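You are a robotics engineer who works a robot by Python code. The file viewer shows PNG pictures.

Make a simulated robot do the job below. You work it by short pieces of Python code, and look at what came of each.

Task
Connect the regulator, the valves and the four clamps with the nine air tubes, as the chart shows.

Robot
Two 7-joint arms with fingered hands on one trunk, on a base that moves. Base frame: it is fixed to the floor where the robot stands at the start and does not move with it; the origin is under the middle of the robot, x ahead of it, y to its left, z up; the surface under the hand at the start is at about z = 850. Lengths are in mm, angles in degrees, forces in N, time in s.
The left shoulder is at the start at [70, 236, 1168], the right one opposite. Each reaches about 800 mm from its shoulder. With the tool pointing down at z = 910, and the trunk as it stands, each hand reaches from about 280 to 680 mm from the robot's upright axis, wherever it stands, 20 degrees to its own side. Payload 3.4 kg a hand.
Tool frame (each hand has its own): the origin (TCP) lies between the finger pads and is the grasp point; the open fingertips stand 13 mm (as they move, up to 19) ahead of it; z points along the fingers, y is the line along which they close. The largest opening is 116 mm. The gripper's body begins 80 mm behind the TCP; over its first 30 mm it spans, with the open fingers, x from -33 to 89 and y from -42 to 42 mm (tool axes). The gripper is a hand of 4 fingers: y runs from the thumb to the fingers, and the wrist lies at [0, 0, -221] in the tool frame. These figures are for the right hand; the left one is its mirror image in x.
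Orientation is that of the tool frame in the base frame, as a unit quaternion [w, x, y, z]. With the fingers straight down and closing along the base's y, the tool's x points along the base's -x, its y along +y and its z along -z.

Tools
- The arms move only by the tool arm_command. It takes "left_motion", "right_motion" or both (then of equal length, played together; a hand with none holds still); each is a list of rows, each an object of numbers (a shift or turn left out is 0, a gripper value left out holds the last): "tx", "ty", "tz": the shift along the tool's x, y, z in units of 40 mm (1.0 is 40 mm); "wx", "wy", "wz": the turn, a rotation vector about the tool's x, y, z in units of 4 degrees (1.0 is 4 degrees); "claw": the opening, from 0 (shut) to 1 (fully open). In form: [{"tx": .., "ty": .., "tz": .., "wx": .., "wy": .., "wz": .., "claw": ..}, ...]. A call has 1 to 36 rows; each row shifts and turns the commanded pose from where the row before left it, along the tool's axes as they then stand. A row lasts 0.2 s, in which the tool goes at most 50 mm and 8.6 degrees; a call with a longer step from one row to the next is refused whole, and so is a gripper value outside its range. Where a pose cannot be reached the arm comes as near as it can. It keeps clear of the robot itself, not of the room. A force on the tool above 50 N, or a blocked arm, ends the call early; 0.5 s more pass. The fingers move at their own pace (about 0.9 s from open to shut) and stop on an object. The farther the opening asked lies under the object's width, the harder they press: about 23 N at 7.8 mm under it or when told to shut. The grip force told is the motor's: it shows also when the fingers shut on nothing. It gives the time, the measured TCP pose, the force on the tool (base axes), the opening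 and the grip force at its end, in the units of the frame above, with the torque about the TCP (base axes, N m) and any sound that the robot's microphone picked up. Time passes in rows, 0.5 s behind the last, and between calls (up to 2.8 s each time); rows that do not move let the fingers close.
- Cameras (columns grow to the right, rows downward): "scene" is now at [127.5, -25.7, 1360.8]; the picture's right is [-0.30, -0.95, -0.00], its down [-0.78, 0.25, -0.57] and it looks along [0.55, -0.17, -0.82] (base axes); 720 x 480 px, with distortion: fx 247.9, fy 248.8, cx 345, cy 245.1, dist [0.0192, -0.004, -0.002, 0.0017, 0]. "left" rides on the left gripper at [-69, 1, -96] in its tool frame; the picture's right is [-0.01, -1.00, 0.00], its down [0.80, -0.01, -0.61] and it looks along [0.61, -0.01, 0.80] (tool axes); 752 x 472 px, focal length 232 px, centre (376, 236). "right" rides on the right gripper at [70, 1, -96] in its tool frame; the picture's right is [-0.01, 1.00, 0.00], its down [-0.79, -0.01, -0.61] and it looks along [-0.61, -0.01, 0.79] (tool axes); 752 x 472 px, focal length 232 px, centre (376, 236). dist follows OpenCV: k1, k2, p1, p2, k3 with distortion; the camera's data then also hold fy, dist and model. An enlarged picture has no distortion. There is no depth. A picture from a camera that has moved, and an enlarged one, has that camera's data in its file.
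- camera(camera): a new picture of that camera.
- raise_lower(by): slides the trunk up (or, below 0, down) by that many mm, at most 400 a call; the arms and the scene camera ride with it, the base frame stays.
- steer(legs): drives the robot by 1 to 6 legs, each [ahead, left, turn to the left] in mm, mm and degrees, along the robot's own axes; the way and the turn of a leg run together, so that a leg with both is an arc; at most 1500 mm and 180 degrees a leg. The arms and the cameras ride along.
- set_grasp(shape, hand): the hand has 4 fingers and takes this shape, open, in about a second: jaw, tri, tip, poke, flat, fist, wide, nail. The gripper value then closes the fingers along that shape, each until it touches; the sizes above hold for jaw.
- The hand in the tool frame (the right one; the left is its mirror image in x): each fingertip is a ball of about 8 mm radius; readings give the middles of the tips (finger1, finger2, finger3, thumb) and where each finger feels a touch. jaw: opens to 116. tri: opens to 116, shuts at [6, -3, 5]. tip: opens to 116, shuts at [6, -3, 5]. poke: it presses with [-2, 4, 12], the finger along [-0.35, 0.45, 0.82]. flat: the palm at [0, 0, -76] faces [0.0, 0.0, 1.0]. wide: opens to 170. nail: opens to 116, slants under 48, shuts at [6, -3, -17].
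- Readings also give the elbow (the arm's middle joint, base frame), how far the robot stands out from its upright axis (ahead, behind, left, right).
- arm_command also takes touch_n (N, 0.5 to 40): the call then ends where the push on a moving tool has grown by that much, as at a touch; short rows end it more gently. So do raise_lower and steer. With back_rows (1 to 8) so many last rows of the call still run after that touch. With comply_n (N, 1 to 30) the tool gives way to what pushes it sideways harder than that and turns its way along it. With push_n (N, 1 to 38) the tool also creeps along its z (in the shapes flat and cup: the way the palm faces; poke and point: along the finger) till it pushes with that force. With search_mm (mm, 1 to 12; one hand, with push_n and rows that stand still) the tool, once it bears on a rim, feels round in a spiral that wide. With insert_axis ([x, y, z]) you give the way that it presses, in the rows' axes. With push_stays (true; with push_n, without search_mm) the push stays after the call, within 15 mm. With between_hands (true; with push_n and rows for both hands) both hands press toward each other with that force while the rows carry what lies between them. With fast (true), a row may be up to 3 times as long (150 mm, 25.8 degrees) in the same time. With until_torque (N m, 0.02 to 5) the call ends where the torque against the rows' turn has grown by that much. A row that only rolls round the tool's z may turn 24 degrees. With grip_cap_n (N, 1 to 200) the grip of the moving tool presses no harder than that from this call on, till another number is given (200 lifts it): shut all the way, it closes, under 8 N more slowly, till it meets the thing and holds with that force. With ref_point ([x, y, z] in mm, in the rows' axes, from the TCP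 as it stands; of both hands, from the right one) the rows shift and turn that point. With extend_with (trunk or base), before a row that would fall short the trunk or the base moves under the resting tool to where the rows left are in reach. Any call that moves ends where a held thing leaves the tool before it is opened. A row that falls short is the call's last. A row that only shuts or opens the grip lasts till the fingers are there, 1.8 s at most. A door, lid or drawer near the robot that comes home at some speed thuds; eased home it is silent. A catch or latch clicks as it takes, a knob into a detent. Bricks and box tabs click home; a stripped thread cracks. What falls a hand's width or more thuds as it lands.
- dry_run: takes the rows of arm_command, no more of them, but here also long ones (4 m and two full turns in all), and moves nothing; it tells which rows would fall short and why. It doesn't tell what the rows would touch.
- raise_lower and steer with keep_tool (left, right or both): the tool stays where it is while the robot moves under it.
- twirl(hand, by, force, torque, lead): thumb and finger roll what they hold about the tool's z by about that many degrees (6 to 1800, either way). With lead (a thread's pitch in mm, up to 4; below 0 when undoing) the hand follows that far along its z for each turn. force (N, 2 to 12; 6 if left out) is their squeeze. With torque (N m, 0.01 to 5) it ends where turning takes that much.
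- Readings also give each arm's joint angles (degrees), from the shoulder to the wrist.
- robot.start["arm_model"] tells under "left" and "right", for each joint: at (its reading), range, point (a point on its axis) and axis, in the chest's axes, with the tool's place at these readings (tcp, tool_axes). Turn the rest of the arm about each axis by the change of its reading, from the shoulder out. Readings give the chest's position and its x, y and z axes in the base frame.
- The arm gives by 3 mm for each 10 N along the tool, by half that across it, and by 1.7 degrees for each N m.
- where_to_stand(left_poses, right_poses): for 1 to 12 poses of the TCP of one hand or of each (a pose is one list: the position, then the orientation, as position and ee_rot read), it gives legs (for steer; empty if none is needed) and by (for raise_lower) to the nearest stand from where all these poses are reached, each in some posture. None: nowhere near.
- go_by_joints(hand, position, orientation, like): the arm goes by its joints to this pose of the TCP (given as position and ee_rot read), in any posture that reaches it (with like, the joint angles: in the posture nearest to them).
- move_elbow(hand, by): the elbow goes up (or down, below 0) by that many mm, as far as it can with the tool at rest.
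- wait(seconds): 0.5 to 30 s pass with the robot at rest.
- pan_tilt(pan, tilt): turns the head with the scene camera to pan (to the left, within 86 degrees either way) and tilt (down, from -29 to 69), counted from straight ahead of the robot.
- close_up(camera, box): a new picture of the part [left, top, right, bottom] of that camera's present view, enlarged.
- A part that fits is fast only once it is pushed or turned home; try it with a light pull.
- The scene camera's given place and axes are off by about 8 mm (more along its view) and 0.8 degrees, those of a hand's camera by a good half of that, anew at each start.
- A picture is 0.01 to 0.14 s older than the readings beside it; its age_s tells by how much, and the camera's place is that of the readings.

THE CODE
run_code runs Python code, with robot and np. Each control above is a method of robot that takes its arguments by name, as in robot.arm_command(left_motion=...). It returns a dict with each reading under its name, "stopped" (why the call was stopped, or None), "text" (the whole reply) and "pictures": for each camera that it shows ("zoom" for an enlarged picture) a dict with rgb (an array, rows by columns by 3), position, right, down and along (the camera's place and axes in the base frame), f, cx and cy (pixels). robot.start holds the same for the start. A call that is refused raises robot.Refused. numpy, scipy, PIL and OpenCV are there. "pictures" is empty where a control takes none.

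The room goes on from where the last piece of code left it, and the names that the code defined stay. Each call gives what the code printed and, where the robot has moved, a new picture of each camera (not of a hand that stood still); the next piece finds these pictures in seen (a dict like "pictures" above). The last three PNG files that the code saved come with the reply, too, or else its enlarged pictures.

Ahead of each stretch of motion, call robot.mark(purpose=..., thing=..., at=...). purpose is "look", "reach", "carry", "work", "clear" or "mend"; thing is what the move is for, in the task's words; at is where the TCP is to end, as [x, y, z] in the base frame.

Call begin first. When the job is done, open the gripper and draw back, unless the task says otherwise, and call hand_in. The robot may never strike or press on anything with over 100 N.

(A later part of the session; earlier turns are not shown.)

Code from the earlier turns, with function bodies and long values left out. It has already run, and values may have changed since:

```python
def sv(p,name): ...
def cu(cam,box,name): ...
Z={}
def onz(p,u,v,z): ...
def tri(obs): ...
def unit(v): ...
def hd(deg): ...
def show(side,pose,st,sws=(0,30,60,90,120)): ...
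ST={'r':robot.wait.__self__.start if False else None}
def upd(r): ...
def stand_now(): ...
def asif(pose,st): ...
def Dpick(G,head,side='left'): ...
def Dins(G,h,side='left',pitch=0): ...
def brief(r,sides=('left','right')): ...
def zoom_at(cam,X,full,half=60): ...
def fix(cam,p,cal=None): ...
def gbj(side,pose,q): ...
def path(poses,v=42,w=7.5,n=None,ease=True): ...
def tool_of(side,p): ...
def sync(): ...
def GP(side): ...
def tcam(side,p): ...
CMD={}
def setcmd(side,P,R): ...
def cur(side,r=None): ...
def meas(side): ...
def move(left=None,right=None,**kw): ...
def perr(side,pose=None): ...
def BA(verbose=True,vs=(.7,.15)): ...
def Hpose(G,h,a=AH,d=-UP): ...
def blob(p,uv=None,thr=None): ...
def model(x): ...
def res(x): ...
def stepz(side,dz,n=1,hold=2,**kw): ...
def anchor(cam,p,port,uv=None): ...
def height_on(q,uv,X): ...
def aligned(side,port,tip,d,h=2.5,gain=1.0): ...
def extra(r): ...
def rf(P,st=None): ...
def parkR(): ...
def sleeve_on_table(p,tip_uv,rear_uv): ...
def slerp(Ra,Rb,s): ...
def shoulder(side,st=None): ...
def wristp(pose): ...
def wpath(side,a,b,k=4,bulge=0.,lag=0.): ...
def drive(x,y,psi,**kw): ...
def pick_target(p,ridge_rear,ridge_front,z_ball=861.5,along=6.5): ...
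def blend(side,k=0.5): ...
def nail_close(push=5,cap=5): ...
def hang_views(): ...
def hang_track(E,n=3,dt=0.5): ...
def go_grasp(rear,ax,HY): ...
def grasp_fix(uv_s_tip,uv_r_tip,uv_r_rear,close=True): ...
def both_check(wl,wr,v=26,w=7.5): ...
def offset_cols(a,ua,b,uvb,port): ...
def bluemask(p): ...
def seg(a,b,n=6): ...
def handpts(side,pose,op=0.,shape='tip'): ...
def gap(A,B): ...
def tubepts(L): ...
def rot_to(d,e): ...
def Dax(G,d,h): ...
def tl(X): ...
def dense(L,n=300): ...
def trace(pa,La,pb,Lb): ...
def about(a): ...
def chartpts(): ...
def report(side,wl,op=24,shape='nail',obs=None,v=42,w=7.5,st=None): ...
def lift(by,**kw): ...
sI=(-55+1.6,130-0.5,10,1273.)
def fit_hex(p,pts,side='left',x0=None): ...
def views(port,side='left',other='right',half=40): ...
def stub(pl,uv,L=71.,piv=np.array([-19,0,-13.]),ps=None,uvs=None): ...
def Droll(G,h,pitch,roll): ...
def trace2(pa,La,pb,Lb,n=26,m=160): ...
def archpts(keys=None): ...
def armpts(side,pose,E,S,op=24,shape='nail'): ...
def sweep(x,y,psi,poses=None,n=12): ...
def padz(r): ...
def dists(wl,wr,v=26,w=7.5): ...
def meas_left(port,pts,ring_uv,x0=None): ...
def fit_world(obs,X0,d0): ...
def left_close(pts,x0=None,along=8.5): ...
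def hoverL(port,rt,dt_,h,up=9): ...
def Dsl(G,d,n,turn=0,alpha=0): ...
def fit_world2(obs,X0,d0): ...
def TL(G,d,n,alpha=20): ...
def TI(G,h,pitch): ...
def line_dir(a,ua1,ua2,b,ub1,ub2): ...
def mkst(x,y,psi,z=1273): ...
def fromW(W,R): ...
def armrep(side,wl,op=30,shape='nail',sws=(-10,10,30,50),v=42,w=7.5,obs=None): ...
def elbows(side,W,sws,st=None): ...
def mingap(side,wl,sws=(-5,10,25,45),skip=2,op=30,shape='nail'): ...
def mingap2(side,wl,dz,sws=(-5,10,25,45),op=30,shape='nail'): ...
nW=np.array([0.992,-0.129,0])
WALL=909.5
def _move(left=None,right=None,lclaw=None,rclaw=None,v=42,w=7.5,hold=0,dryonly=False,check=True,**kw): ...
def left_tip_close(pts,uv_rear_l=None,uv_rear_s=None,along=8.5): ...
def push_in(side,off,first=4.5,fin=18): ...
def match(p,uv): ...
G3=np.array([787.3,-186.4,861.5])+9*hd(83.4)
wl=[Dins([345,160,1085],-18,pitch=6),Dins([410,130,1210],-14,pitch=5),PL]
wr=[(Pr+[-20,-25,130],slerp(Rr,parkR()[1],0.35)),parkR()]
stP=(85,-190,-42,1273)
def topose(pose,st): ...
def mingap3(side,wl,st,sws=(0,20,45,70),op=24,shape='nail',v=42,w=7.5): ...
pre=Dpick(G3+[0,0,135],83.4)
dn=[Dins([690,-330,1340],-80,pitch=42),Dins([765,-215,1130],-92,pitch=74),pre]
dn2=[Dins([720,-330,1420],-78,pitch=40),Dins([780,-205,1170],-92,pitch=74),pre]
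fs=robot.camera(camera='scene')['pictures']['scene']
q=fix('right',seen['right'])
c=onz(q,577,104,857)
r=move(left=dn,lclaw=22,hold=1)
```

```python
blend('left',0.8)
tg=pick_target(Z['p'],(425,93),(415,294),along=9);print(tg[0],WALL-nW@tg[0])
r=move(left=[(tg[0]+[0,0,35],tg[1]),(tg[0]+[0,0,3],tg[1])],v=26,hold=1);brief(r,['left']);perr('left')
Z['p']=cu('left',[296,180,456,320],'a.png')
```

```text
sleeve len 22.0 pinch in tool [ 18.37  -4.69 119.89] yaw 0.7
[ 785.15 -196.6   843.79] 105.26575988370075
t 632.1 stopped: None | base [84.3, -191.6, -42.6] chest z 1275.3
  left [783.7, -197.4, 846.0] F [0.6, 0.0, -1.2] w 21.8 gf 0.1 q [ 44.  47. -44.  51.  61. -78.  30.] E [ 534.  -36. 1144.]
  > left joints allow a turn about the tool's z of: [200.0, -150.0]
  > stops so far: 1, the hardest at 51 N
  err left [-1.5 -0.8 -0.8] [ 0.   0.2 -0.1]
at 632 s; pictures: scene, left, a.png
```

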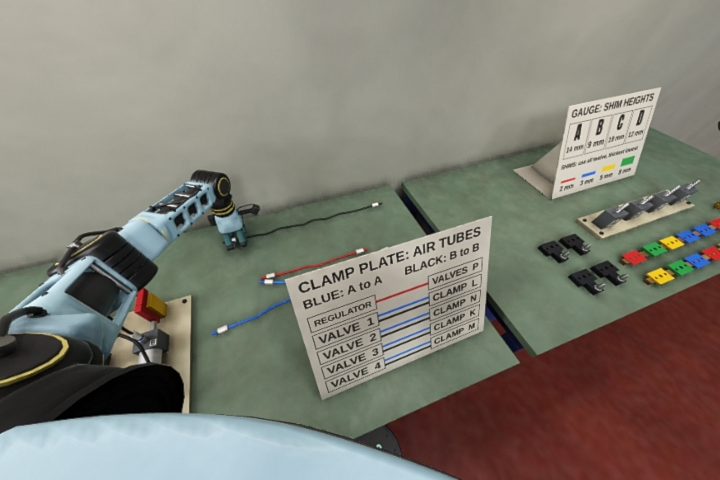

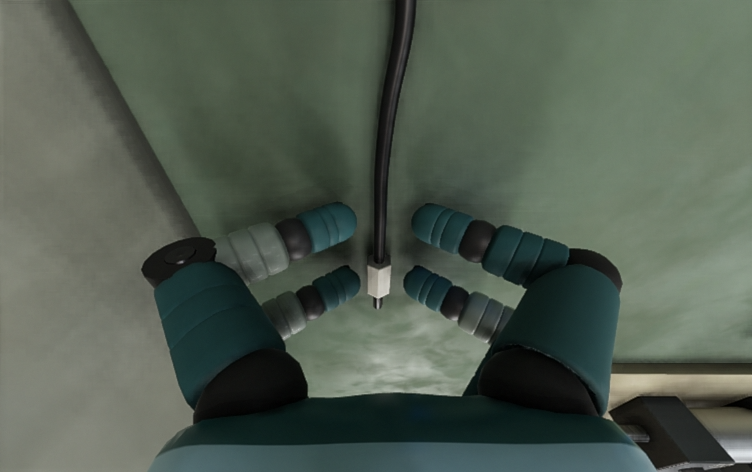

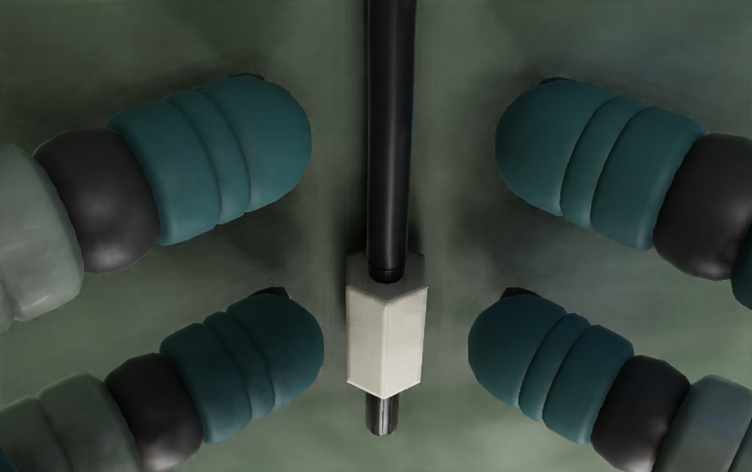

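```python
def nail_close(push=5,cap=5,dx=0,dy=0):
    P,R=cur('left');P=P+R@np.array([dx,dy,0])
    r=upd(robot.arm_command(left_motion=[{"tx":dx/40,"ty":dy/40,"tz":2.0/40}]+[{"tz":0}]*3,push_n=push));print(' press',r['left_position'],r['left_ft_force'])
    r=upd(robot.arm_command(left_motion=[{"claw":0.0}]+[{"tz":0}]*3,push_n=push,grip_cap_n=cap));print(' shut',r['left_position'],r['left_mean force'],r['left_grip_force'],r['left_fingertips'][1:3],r.get('left_touch'))
    r=upd(robot.arm_command(left_motion=[{"tz":-0.2}]*3));print(' lift',r['left_position'],r['left_grip_force'],r['left_fingertips'][1:3],r.get('left_touch'))
    CMD['left']=(np.r_[0.5*(P+meas('left')[0])[:2],meas('left')[0][2]],R)
    Z['p2']=cu('left',[296,180,456,320],'b.png');return r
r=nail_close(dx=-0.8,dy=1.6)
```

```text
press [786.7, -197.7, 840.9] [1.7, 0.7, 4.9]
 shut [785.0, -199.5, 841.8] [-0.41, 0.13, 5.21] 5.6 [[18.9, 12.9, -18.2], [18.8, -11.4, -17.8]] [[-18.8, 6.5, -9.0], [17.5, 7.3, -14.7], [19.3, -6.9, -15.5], [-17.4, -4.6, -8.5]]
 lift [786.5, -198.7, 863.0] 4.9 [[19.0, 11.8, -18.7], [18.8, -11.4, -17.8]] [None, [18.6, 7.3, -14.6], [18.5, -7.3, -14.7], None]
at 636 s; pictures: scene, left, b.png
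```

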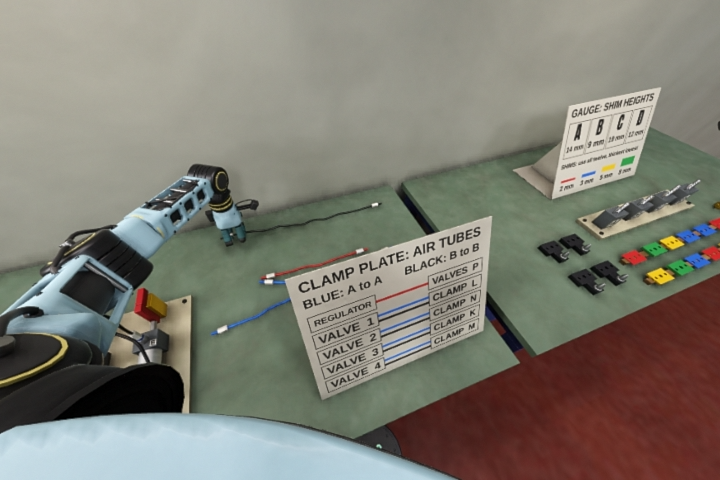

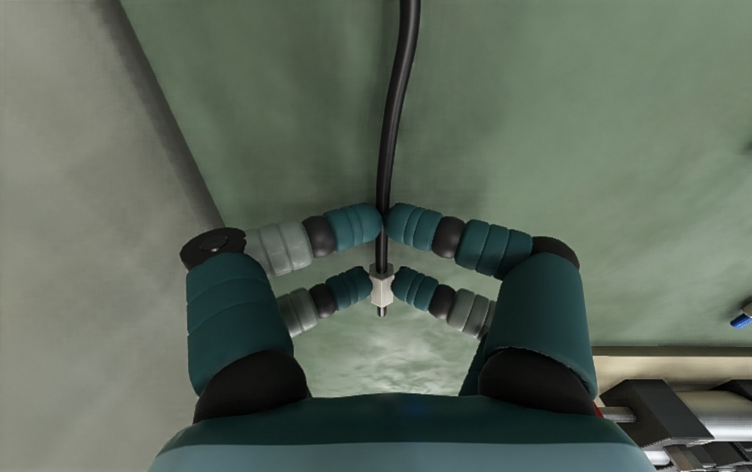

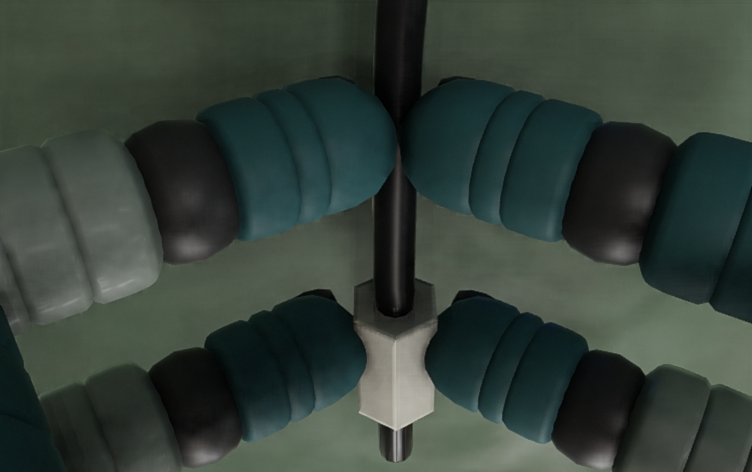

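```python
fin=asif(Dins([450,205,1552],-19,pitch=10),sI);print(fin[0])
wl=[Dins([778,-195,1000],-94,pitch=78),Dins([760,-260,1230],-85,pitch=50),Dins([670,-400,1470],-73,pitch=22),fin]
mingap3('left',[cur('left')]+wl,stand_now(),sws=(10,30,50,70),op=10)
robot.mark(purpose="carry",thing="black tube for valve 3 port B and clamp K port B",at=[float(x) for x in fin[0].round()])
r=move(left=wl,v=33,w=6);brief(r,['left'])
sweep(-88,315,10)
```

```text
[ 456.75 -567.05 1569.21]
25 rows; chart [118. 135. 164. 180.] loops [72. 30.  8. 21.] wall 36 wrist 454 543
t 643.1 stopped: None | base [84.3, -191.6, -42.6] chest z 1276.7
  left [454.2, -567.6, 1570.5] F [0.3, 0.2, 0.2] w 2.3 gf 5.1 q [105.  12. -41.  90.  47. -84. 126.] E [ 506. -213. 1370.]
  > left_touch: [-, [18.2, 6.3, -15.5], [18.7, -5.1, -15.0], -]
  > left joints allow a turn about the tool's z of: [310.0, -70.0]
  > stops so far: 1, the hardest at 51 N
left chart 184.0 loops 153.0 lowest 1219.0
right chart 212.0 loops 219.0 lowest 1219.0
at 643 s; pictures: scene, left
```

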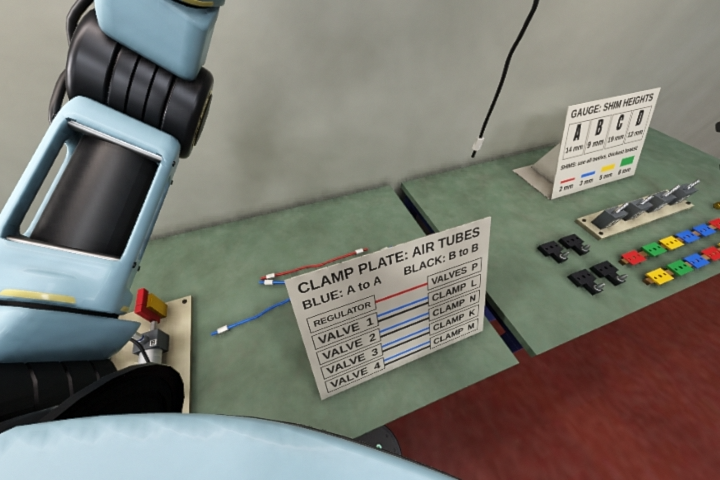

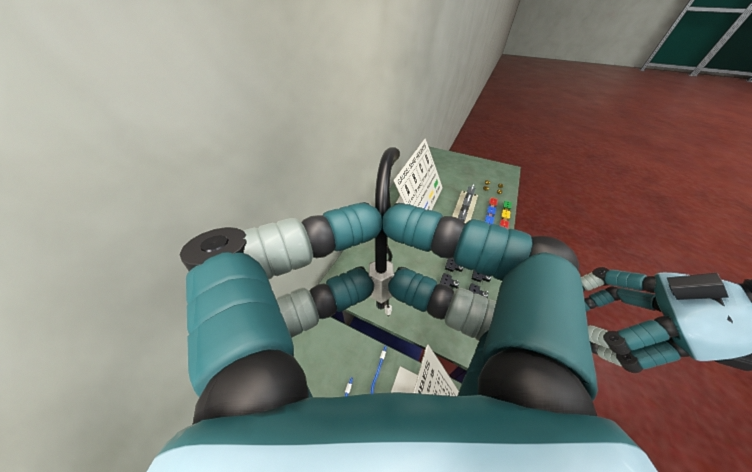

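```python
r=drive(-86,315,10);brief(r)
P,R=cur('left');G=P+R@GP('left');h=unit(np.r_[R[:2,2],0]);E=G+137*h+[0,-10,-336];print('expected',E)
HY=44;pg=Hpose(E-85*hd(HY)+[0,0,45],HY)
robot.mark(purpose="reach",thing="free end of the black tube",at=[float(x) for x in Hpose(E,HY)[0].round()])
r=move(right=[pg],v=24);brief(r,['right'])
upd(robot.wait(seconds=1.0))
hang_track(E,n=2)
```

```text
t 649.2 stopped: None | base [-85.7, 310.9, 9.5] chest z 1276.9
  left [439.7, 381.0, 1570.0] F [0.3, -0.5, 0.7] w 2.2 gf 5.3 q [105.  12. -41.  90.  47. -84. 127.] E [ 190.  637. 1368.]
  right [397.2, 105.5, 1353.5] F [0.9, -0.1, 0.3] w 33.9 gf 0.1 q [ 80.  73. -28. 112. 104. -97. -81.] E [ 164. -145. 1285.]
  > left_touch: [-, [17.7, 6.2, -14.7], [18.7, -5.2, -15.4], -]
  > stops so far: 1, the hardest at 51 N
expected [ 549.73  332.29 1218.32]
t 652.9 stopped: None | base [-85.7, 310.9, 9.5] chest z 1277.5
  right [495.8, 282.1, 1280.2] F [1.1, -0.1, 0.4] w 33.9 gf 0.0 q [ 81.  42. -48. 102.  75. -88. -71.] E [ 267.  -34. 1262.]
  > left_touch: [-, [18.4, 6.3, -14.6], [18.5, -5.3, -14.6], -]
  > right joints allow a turn about the tool's z of: [260.0, -100.0]
  > stops so far: 1, the hardest at 51 N
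653.9 [335. 275.]
654.4 [336. 276.]
at 654 s; pictures: scene, right, left, a.png, b.png
```

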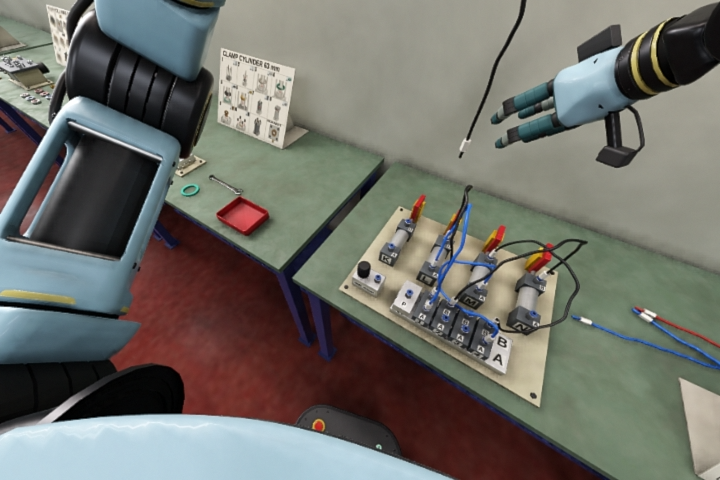

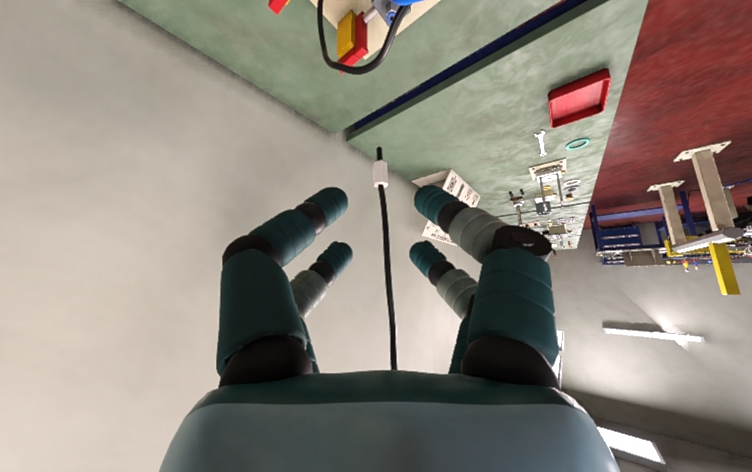

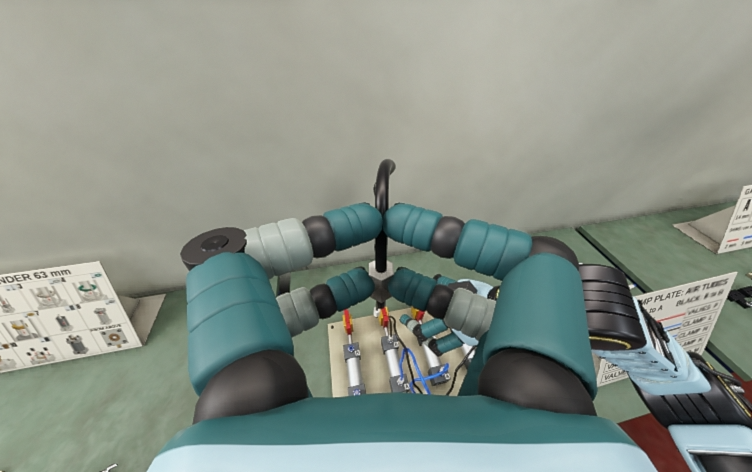

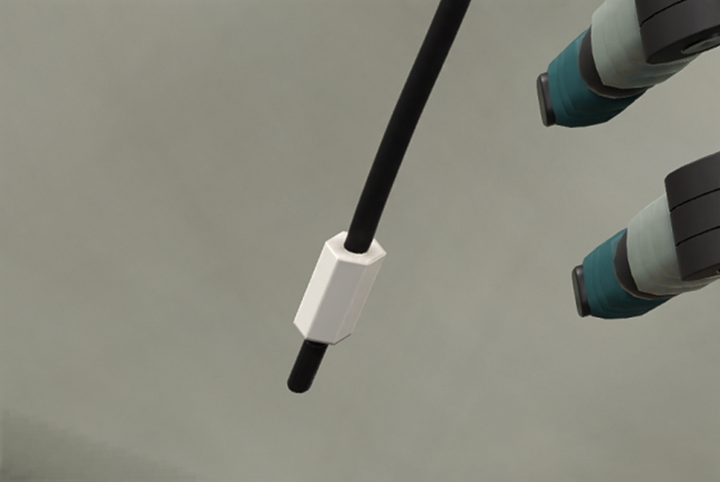

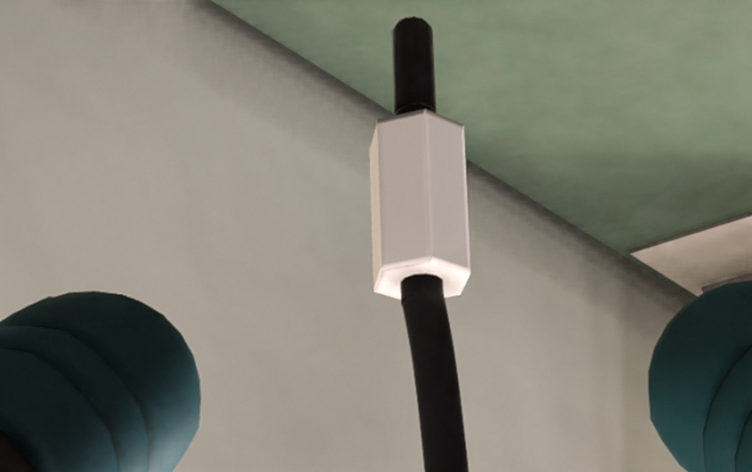

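```python
A,B=fix('scene',Z['h1']),fix('right',Z['h2'])
rear,e1=tri([(A,356,248),(B,422,280)]);tip,e2=tri([(A,298,385),(B,412,26)]);ax=unit(tip-rear);print(rear,e1,tip,e2,np.linalg.norm(tip-rear),ax)
HY=51;go_grasp(rear,ax,HY)
```

```text
[ 549.88  338.54 1217.36] [0.18, 0.18] [ 551.2   338.41 1179.33] [0.01, 0.01] 38.05670334485131 [ 0.03 -0.   -1.  ]
t 656.1 stopped: None | base [-85.7, 310.9, 9.5] chest z 1277.5
  right [558.7, 346.9, 1225.5] F [0.7, 0.3, 0.3] w 33.9 gf 0.1 q [ 79.  29. -53.  83.  70. -78. -85.] E [ 287.   26. 1247.]
  > left_touch: [-, [18.0, 5.9, -15.3], [17.7, -5.5, -15.4], -]
  > right joints allow a turn about the tool's z of: [290.0, -80.0]
  > stops so far: 1, the hardest at 51 N
  err right [ 0.6  1.1 -0.9] [-0.2  0.  -0. ]
at 656 s; pictures: scene, right, a.png, b.png
```

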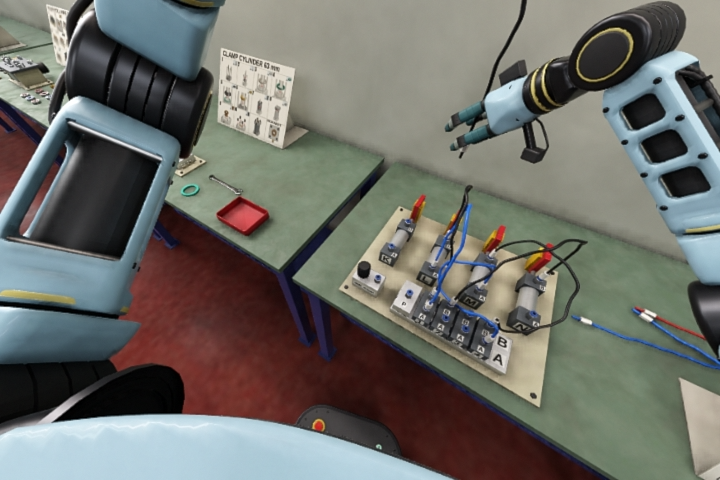

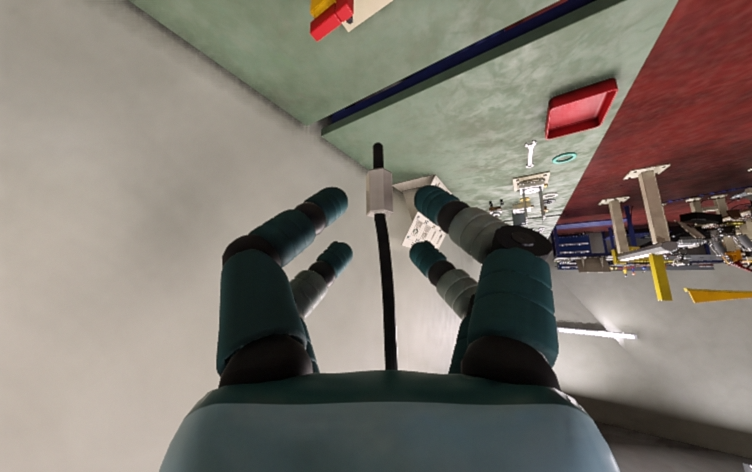

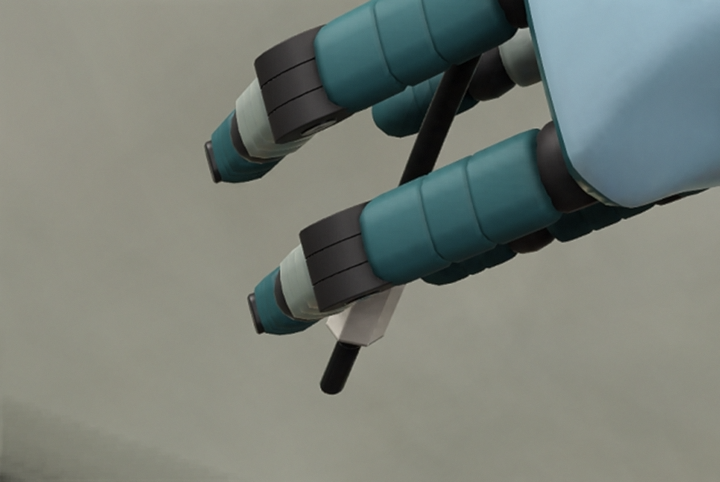

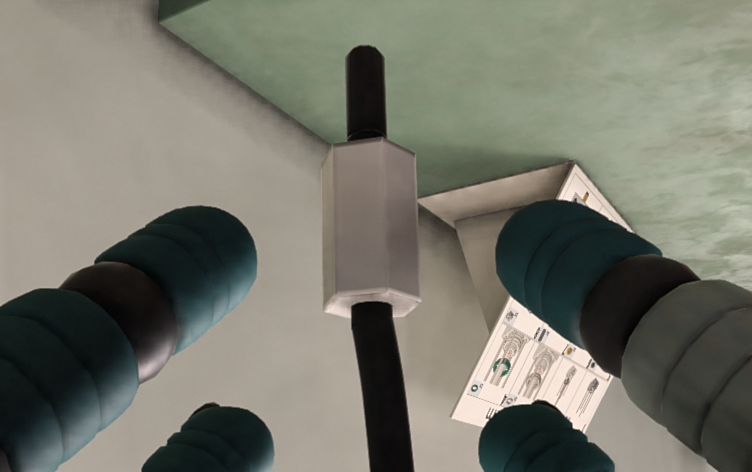

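```python
grasp_fix((331,386),(365,53),(372,304))
wl=[Dins([385,420,1420],-27,pitch=8),Dins([392,420,1240],-30,pitch=0)]
wr=[Hpose([580,275,1310],50),Hpose([538,300,1432],50)]
dists(wl,wr,v=22,w=6);both_check(wl,wr)
move(left=wl,right=wr,v=22,w=6,dryonly=True)
S=shoulder('left');print([int(np.linalg.norm(wristp(p)-S)) for p in path([cur('left')]+wl,22,6)])
S=shoulder('right');print([int(np.linalg.norm(wristp(p)-S)) for p in path([cur('right')]+wr,22,6)])
```

```text
ahead by size -1.6 by two views -1.1 [0.05, 0.05]
rear at -7.3 shift [ 1.66 -1.02 -0.59]
4.9 7.2 [[17.8, 7.0, 5.1], None, None, [19.1, -4.8, 4.1]]
t 659.5 stopped: None | base [-85.7, 310.9, 9.5] chest z 1277.5
  right [557.6, 345.3, 1225.3] F [0.5, -0.1, -0.1] w 4.2 gf 22.6 q [ 79.  29. -53.  83.  71. -78. -85.] E [ 288.   25. 1248.]
  > left_touch: [-, [17.7, 6.4, -14.6], [18.6, -4.4, -15.4], -]
  > right_touch: [[18.3, 6.9, 4.6], -, -, [19.2, -5.9, 3.9]]
  > right joints allow a turn about the tool's z of: [290.0, -80.0]
  > stops so far: 1, the hardest at 51 N
[(372, -67), (362, -65), (344, -59), (328, -54), (313, -48), (300, -41), (286, -34), (272, -27), (257, -19), (245, -11), (237, -2), (233, 7), (234, 16), (240, 25), (249, 34), (262, 42), (269, 45)]
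ends apart max 373 hands apart min 153
16 rows; every row is in reach
[450, 438, 417, 397, 377, 358, 341, 327, 313, 300, 289, 280, 273, 269, 268, 269, 270]
[470, 474, 482, 490, 498, 506, 515, 524, 530, 536, 540, 544, 548, 549]
at 660 s; pictures: scene, right, a.png, b.png
```

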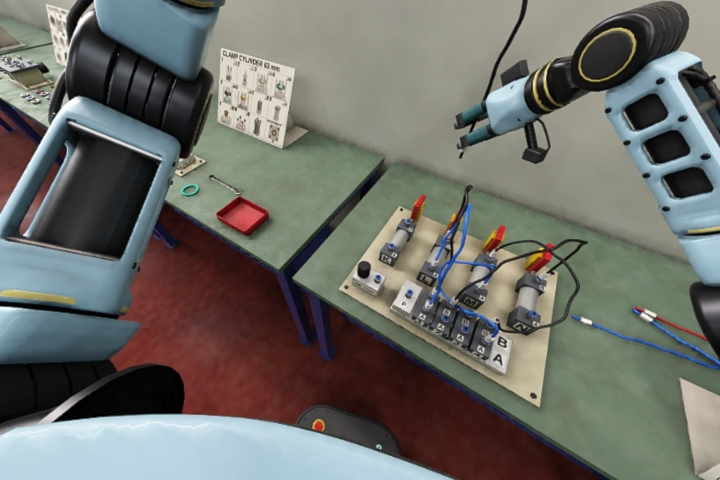

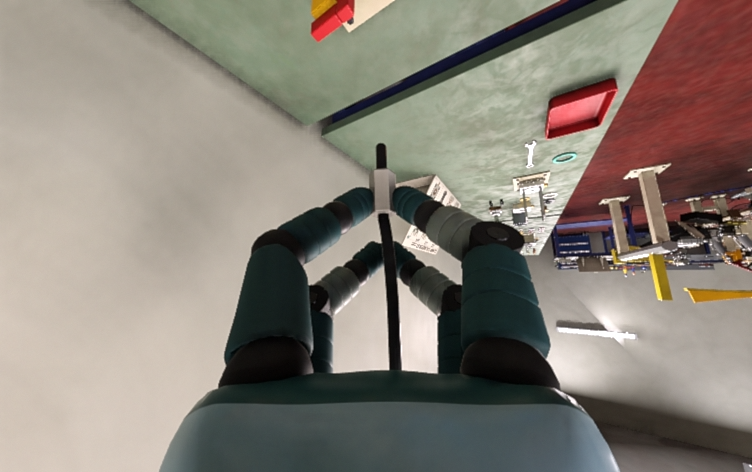

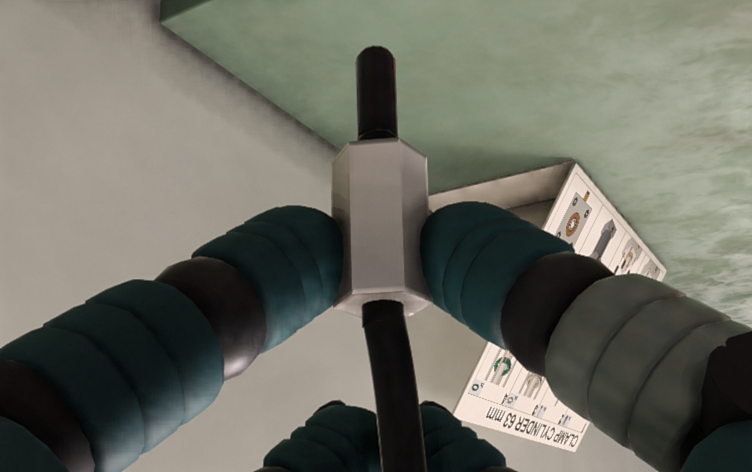

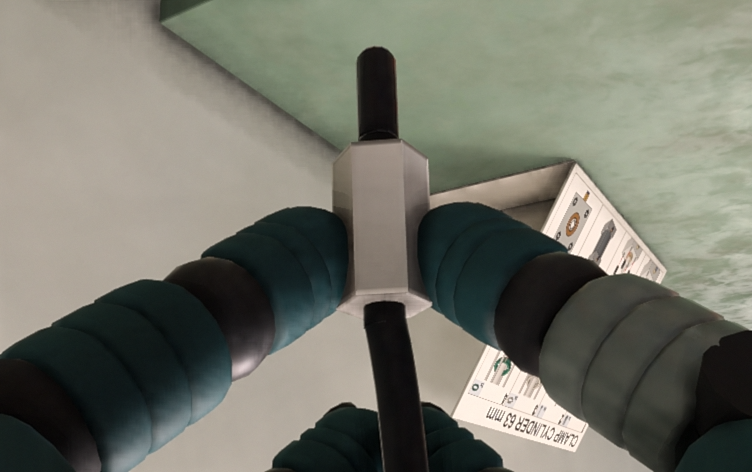

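```python
robot.mark(purpose="carry",thing="black tube, hung from the right hand for a firm left grip",at=[float(x) for x in wl[-1][0].round()])
r=move(left=wl,right=wr,v=22,w=6);brief(r)
robot.mark(purpose="reach",thing="hanging end of the black tube, for a firm grip",at=[float(x) for x in cur('left')[0].round()])
r=upd(robot.set_grasp(shape='tip',hand='left'))
r=upd(robot.wait(seconds=1.0))
```

```text
t 664.0 stopped: None | base [-85.7, 310.9, 9.5] chest z 1277.0
  left [406.3, 412.7, 1260.5] F [0.3, -0.5, -0.2] w 1.6 gf 4.7 q [ 38.  41. -42. 136.  15. -44. 133.] E [  65.  749. 1118.]
  right [544.7, 312.3, 1447.2] F [0.5, -0.1, -0.1] w 4.3 gf 23.0 q [112.  17. -49.  49.  79. -97. -95.] E [ 273.   78. 1394.]
  > right_touch: [[18.1, 6.9, 3.6], -, -, [18.1, -4.1, 3.6]]
  > left joints allow a turn about the tool's z of: [360.0, -100.0]
  > right joints allow a turn about the tool's z of: [270.0, -70.0]
  > stops so far: 1, the hardest at 51 N
at 666 s; pictures: scene, right, left
```

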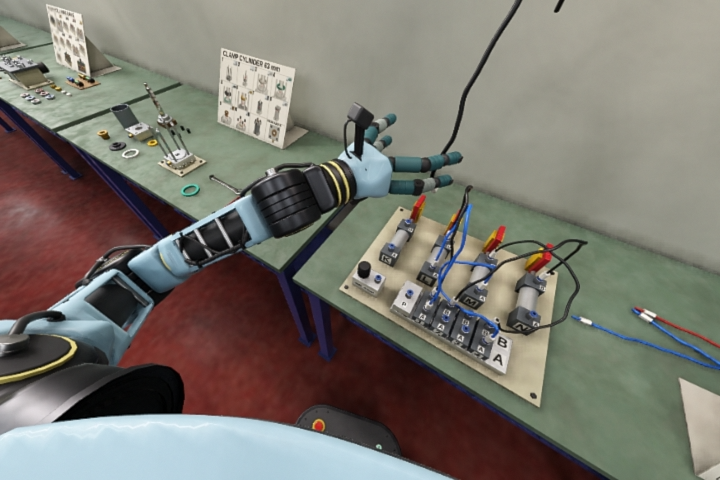

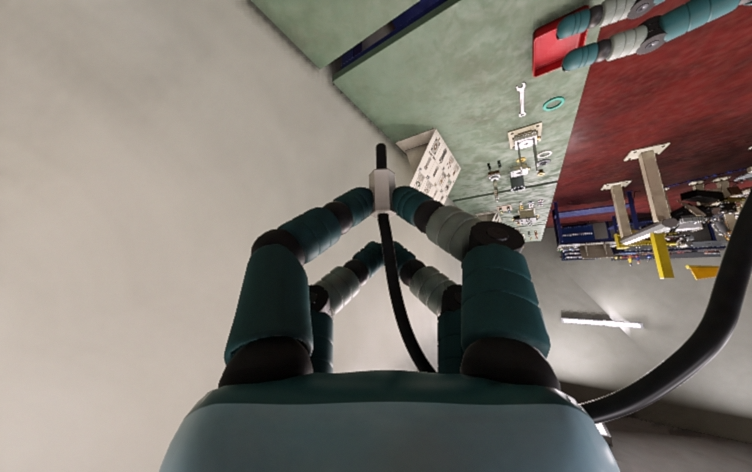

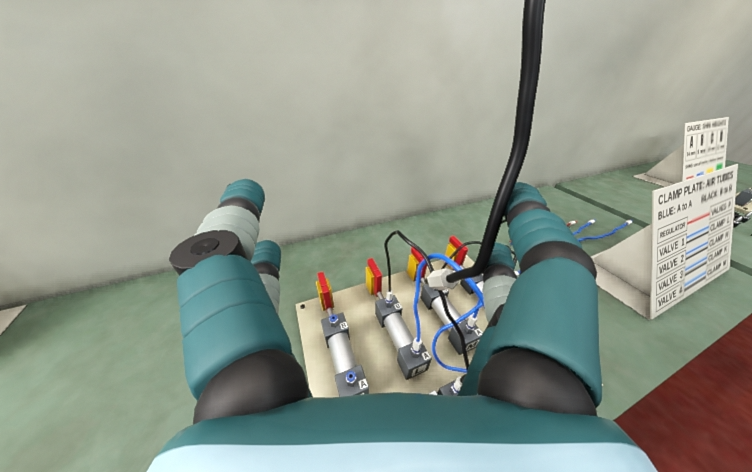

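```python
Z['l']=cu('left',[412,250,492,300],'a.png')
Z['s']=cu('scene',[405,130,475,200],'b.png')
Z['l2']=cu('left',[440,150,600,290],'c.png')
```

```text
at 666 s; pictures: a.png, b.png, c.png
```

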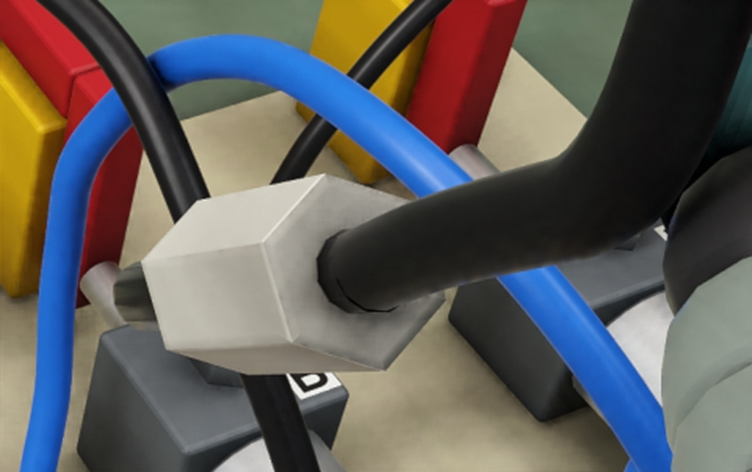

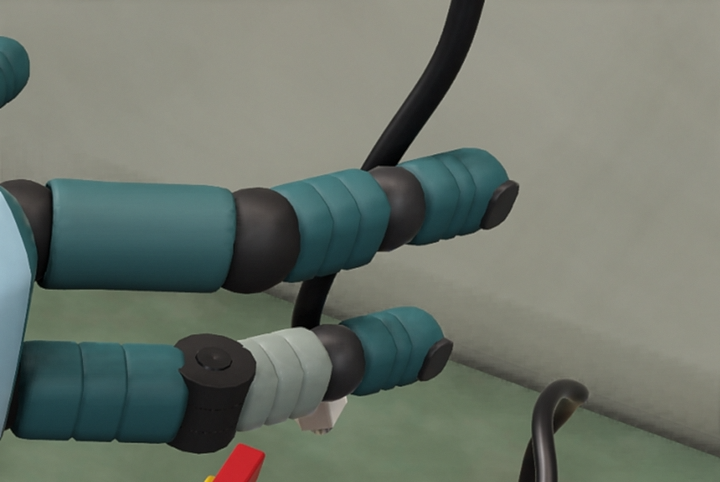

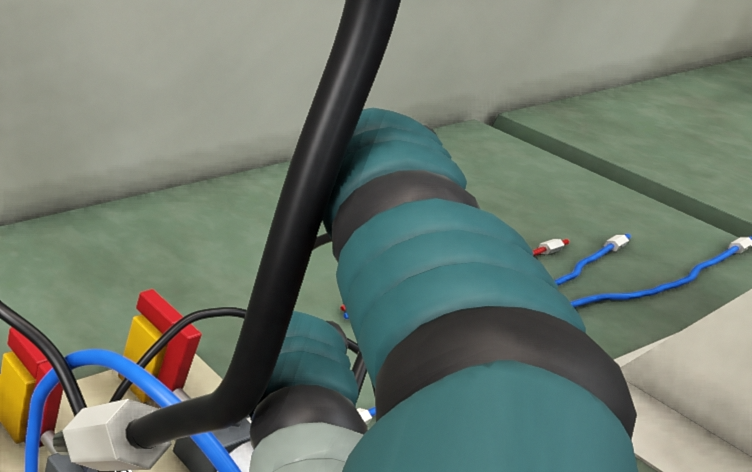

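```python
A=fix('left',Z['l']);B=fix('scene',Z['s']);A2=fix('left',Z['l2'])
pts=[(0,0,262,243),(0,1,293,342),(0,2,384,371),(0,3,446,298),(0,-1,324,175),(22,0,141,262),(22,1,166,349),(22,-1,199,199),(22,2,246,375)]
X,d,cs=fit_world2([(A,)+p for p in pts],[420,370,1195],[0.6,0.1,-0.75])
P,R=meas('left')
for k in range(6):
    n=-unit(cs[k]+cs[(k+1)%6]);g=TL(X+8.5*d,d,n,25);z=g[1][:,2];print(k,n.round(2),'tool az',np.degrees(np.arctan2(z[1],z[0])).round(),'pitch down',np.degrees(-np.arcsin(z[2])).round(),'roll',np.degrees(np.arcsin(g[1][2,1])).round(),'loops',int(gap(handpts('left',g,38),archpts())))
Lb=dense([(467,0),(440,70),(410,115),(378,163),(345,225),(315,285),(305,325)],200)
for uv in ((370,10),(335,110),(305,190),(275,290),(240,385)):
    o=[tri([(A2,*uv),(B,*q)]) for q in Lb];i=int(np.argmin([x[1][0] for x in o]));print((R.T@(o[i][0]-P)).round(),o[i][0].round(),o[i][1][0])
print(ST['r']['left_fingertips'],ST['r'].get('left_touch'))
```

```text
rear [ 390.   370.  1217.9] dir [ 0.61 -0.17 -0.77] tilt 39.3 az -15.0 rms 1.0
0 [-0.22 -0.97  0.04] tool az -87.0 pitch down 17.0 roll 39.0 loops 91
1 [ 0.55 -0.62  0.57] tool az -40.0 pitch down -11.0 roll 17.0 loops 79
2 [0.77 0.36 0.53] tool az 15.0 pitch down -9.0 roll -20.0 loops 82
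3 [ 0.22  0.97 -0.04] tool az 60.0 pitch down 21.0 roll -39.0 loops 88
4 [-0.55  0.62 -0.57] tool az 116.0 pitch down 57.0 roll -17.0 loops 79
5 [-0.77 -0.36 -0.53] tool az -138.0 pitch down 54.0 roll 20.0 loops 82
[-41. -54.   0.] [ 380.  365. 1301.] 0.06
[-29. -53.  -2.] [ 378.  367. 1289.] 0.01
[-19. -52.  -5.] [ 377.  370. 1279.] 0.06
[ -5. -51.  -8.] [ 374.  372. 1265.] 0.08
[ 13. -51.  -9.] [ 373.  373. 1247.] 0.03
[[-18.9, 65.8, 5.2], [19.4, 65.8, 4.7], [18.6, -66.1, 3.9], [-19.2, -65.9, 3.6]] None
at 666 s; pictures: none, as the robot has not moved
```

```python
n2=-unit(cs[2]+cs[3]);n1=-unit(cs[1]+cs[2]);n=unit(0.72*n2+0.28*n1)
XR=X+np.array([-4,-8,0]);dX=d
g=TL(XR+8.5*dX,dX,n,25);g=(g[0]-6*g[1][:,2],g[1]);P,R=cur('left');print(g[1][:,2],np.linalg.norm(wristp(g)-shoulder('left')));show('left',g,stand_now(),(0,20,40))
pre=(0.5*(P+g[0])+[-4,-8,4],slerp(R,g[1],0.5))
move(left=[pre,g],v=20,dryonly=True)
```

```text
[0.98 0.01 0.22] 308.61507541056744
    0 [  2.  -2. -53. 127. -67. -47. 148.] E [ -23.  533. 1005.] clr 91
    0 [  2.  -2. -53. 127. 113.  47. -32.] E [ -23.  533. 1005.] clr 91
    20 [ 17.   8. -61. 127. -62. -63. 157.] E [  38.  590. 1019.] clr 105
    20 [ 17.   8. -61. 127. 118.  63. -23.] E [  38.  590. 1019.] clr 105
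    40 [ 34.  16. -72. 127. -55. -77. 166.] E [  98.  635. 1059.] clr 145
    40 [ 34.  16. -72. 127. 125.  77. -14.] E [  98.  635. 1059.] clr 145
6 rows; every row is in reach
at 666 s; pictures: scene
```

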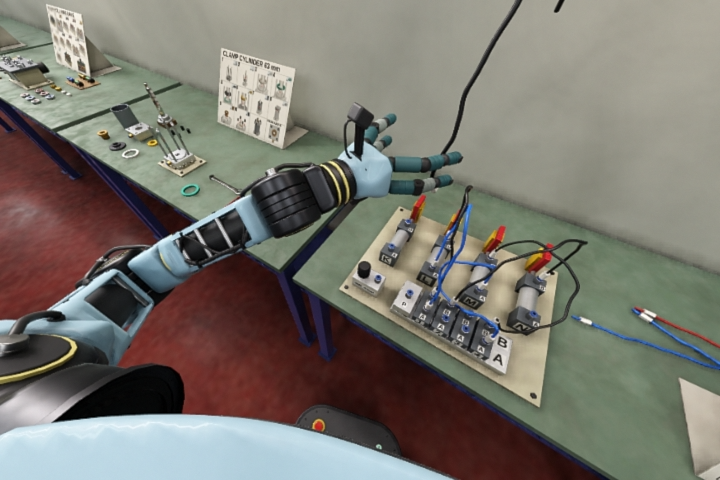

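```python
robot.mark(purpose="reach",thing="hanging end of the black tube, for a firm grip",at=[float(x) for x in g[0].round()])
r=move(left=[pre,g],lclaw=[(0.6,76)],v=16,w=6,hold=5);brief(r,['left']);perr('left')
Z['l']=cu('left',[316,190,456,310],'a.png')
fs=robot.camera(camera='scene')['pictures']['scene'];Z['s']=zoom_at('scene',XR,fs,35);sv(Z['s'],'b.png')
```

```text
t 668.8 stopped: None | base [-85.7, 310.9, 9.5] chest z 1278.4
  left [376.1, 363.7, 1227.1] F [-0.2, -0.5, 0.0] w 76.7 gf 0.0 q [ 15.   7. -60. 128. -63. -60. 155.] E [  26.  584. 1018.]
  > right_touch: [[17.7, 7.4, 4.2], -, -, [19.1, -5.1, 4.1]]
  > left joints allow a turn about the tool's z of: [360.0, -20.0]
  > stops so far: 1, the hardest at 51 N
  err left [-0.2 -0.4  0.1] [0.1 0.  0.1]
at 669 s; pictures: scene, left, a.png, b.png
```

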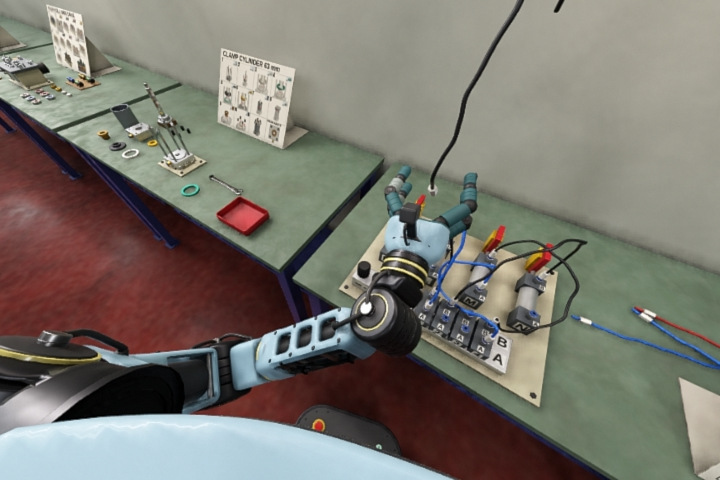

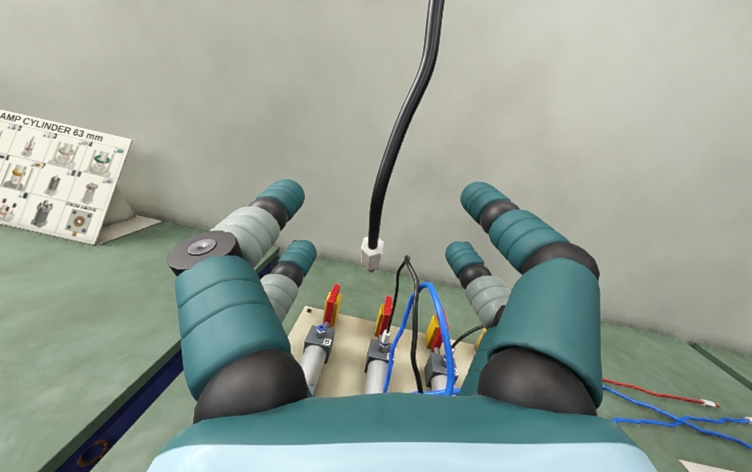

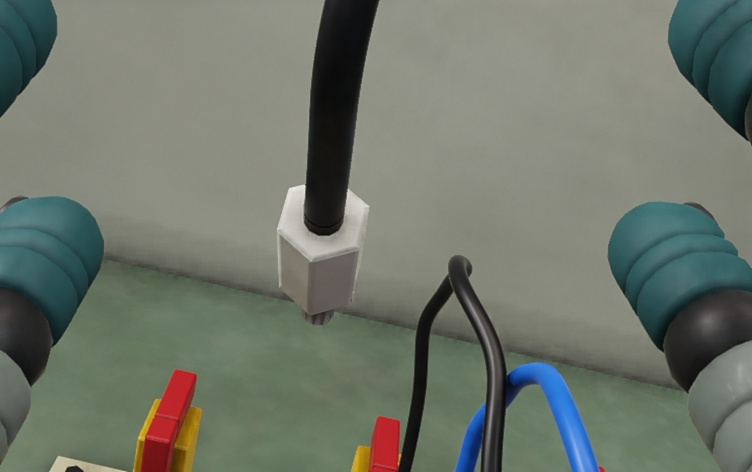

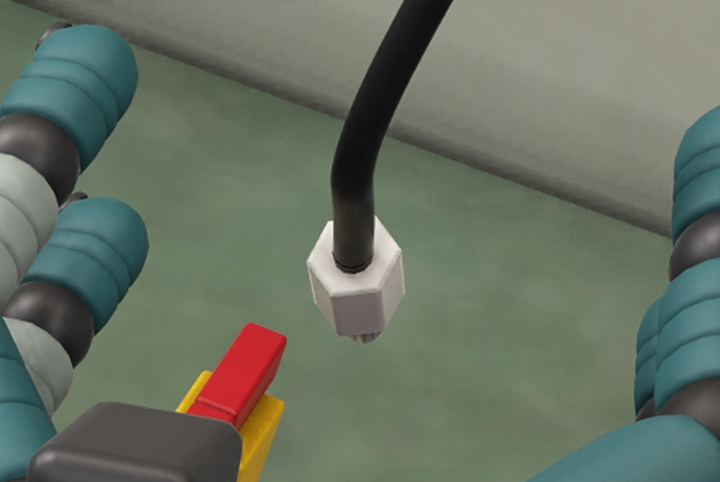

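```python
pts=[(0,-1.5,278,232),(0,-.5,309,263),(0,.5,359,249),(0,1.5,369,206),(0,-2.5,290,188),(22,-.5,309,314),(22,.5,352,302),(22,-1.5,280,287),(37.7,None,319,312)]
rt,dt_=fit_hex(Z['l'],pts,x0=[11,0,1,0,-25,0]);q=rt+8.5*dt_
P,R=tool_of('left',Z['l']);Xn,e=tri([(fix('left',Z['l']),324,220),(fix('scene',Z['s']),354,254)]);q2=R.T@(Xn-P)+8.5*dt_;print(q,q2,e)
dl=0.7*q+0.3*q2-np.array([18.8,-0.3,4.2]);P,R=cur('left')
r=move(left=[(P+R@dl,R)],lclaw=32,v=8,hold=2,check=False);perr('left')
Z['l']=cu('left',[316,200,446,300],'a.png')
fs=robot.camera(camera='scene')['pictures']['scene'];Z['s']=zoom_at('scene',XR,fs,35);sv(Z['s'],'b.png')
```

```text
rear [13.3  4.6  5.2] tip [47.7  5.2 20.6] tip fwd tilt 24.1 side tilt 1.0 rms 1.3
[21.09  4.71  8.67] [24.46  4.93 12.84] [0.46, 0.46]
  err left [0.4 0.8 0. ] [0.1 0.  0.1]
at 670 s; pictures: scene, left, a.png, b.png
```

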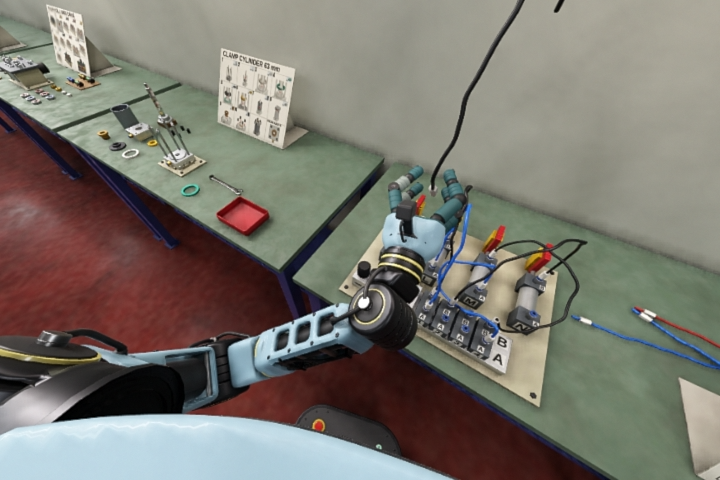

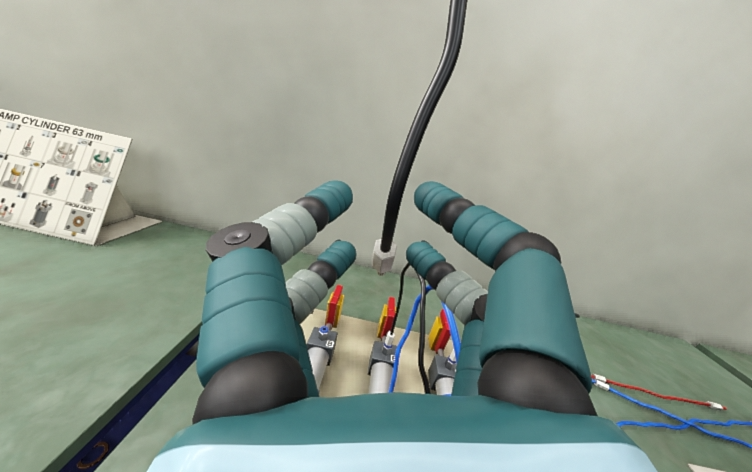

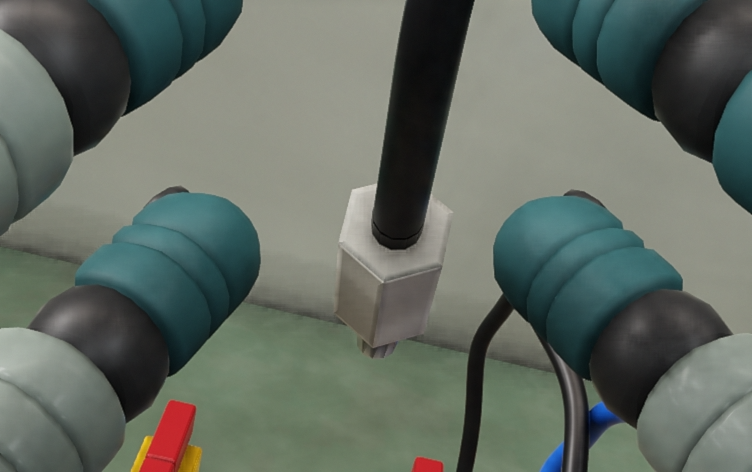

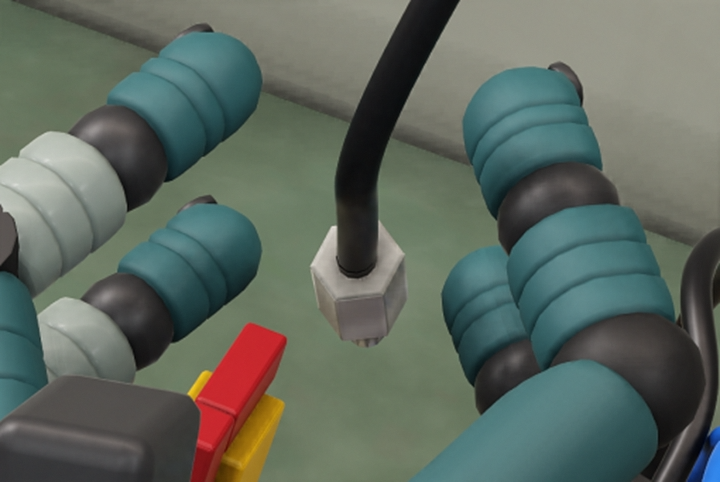

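```python
pts=[(0,-1.5,340,242),(0,-.5,383,281),(0,.5,442,264),(0,1.5,453,213),(0,-2.5,353,189),(22,-.5,373,346),(22,.5,424,333),(22,-1.5,335,314),(37.7,None,376,345)]
left_tip_close(pts)
```

```text
rear [11.7 -2.5  1.2] tip [46.4 -1.5 15.7] tip fwd tilt 22.6 side tilt 1.5 rms 1.1
shift [ 0.7 -2.   0.3]
6.3 [None, [17.4, 4.9, 5.6], [18.9, -7.8, 4.9], None]
23.2 [None, [18.0, 6.0, 5.7], [18.7, -6.2, 4.7], None]
at 674 s; pictures: scene, left, a.png
```

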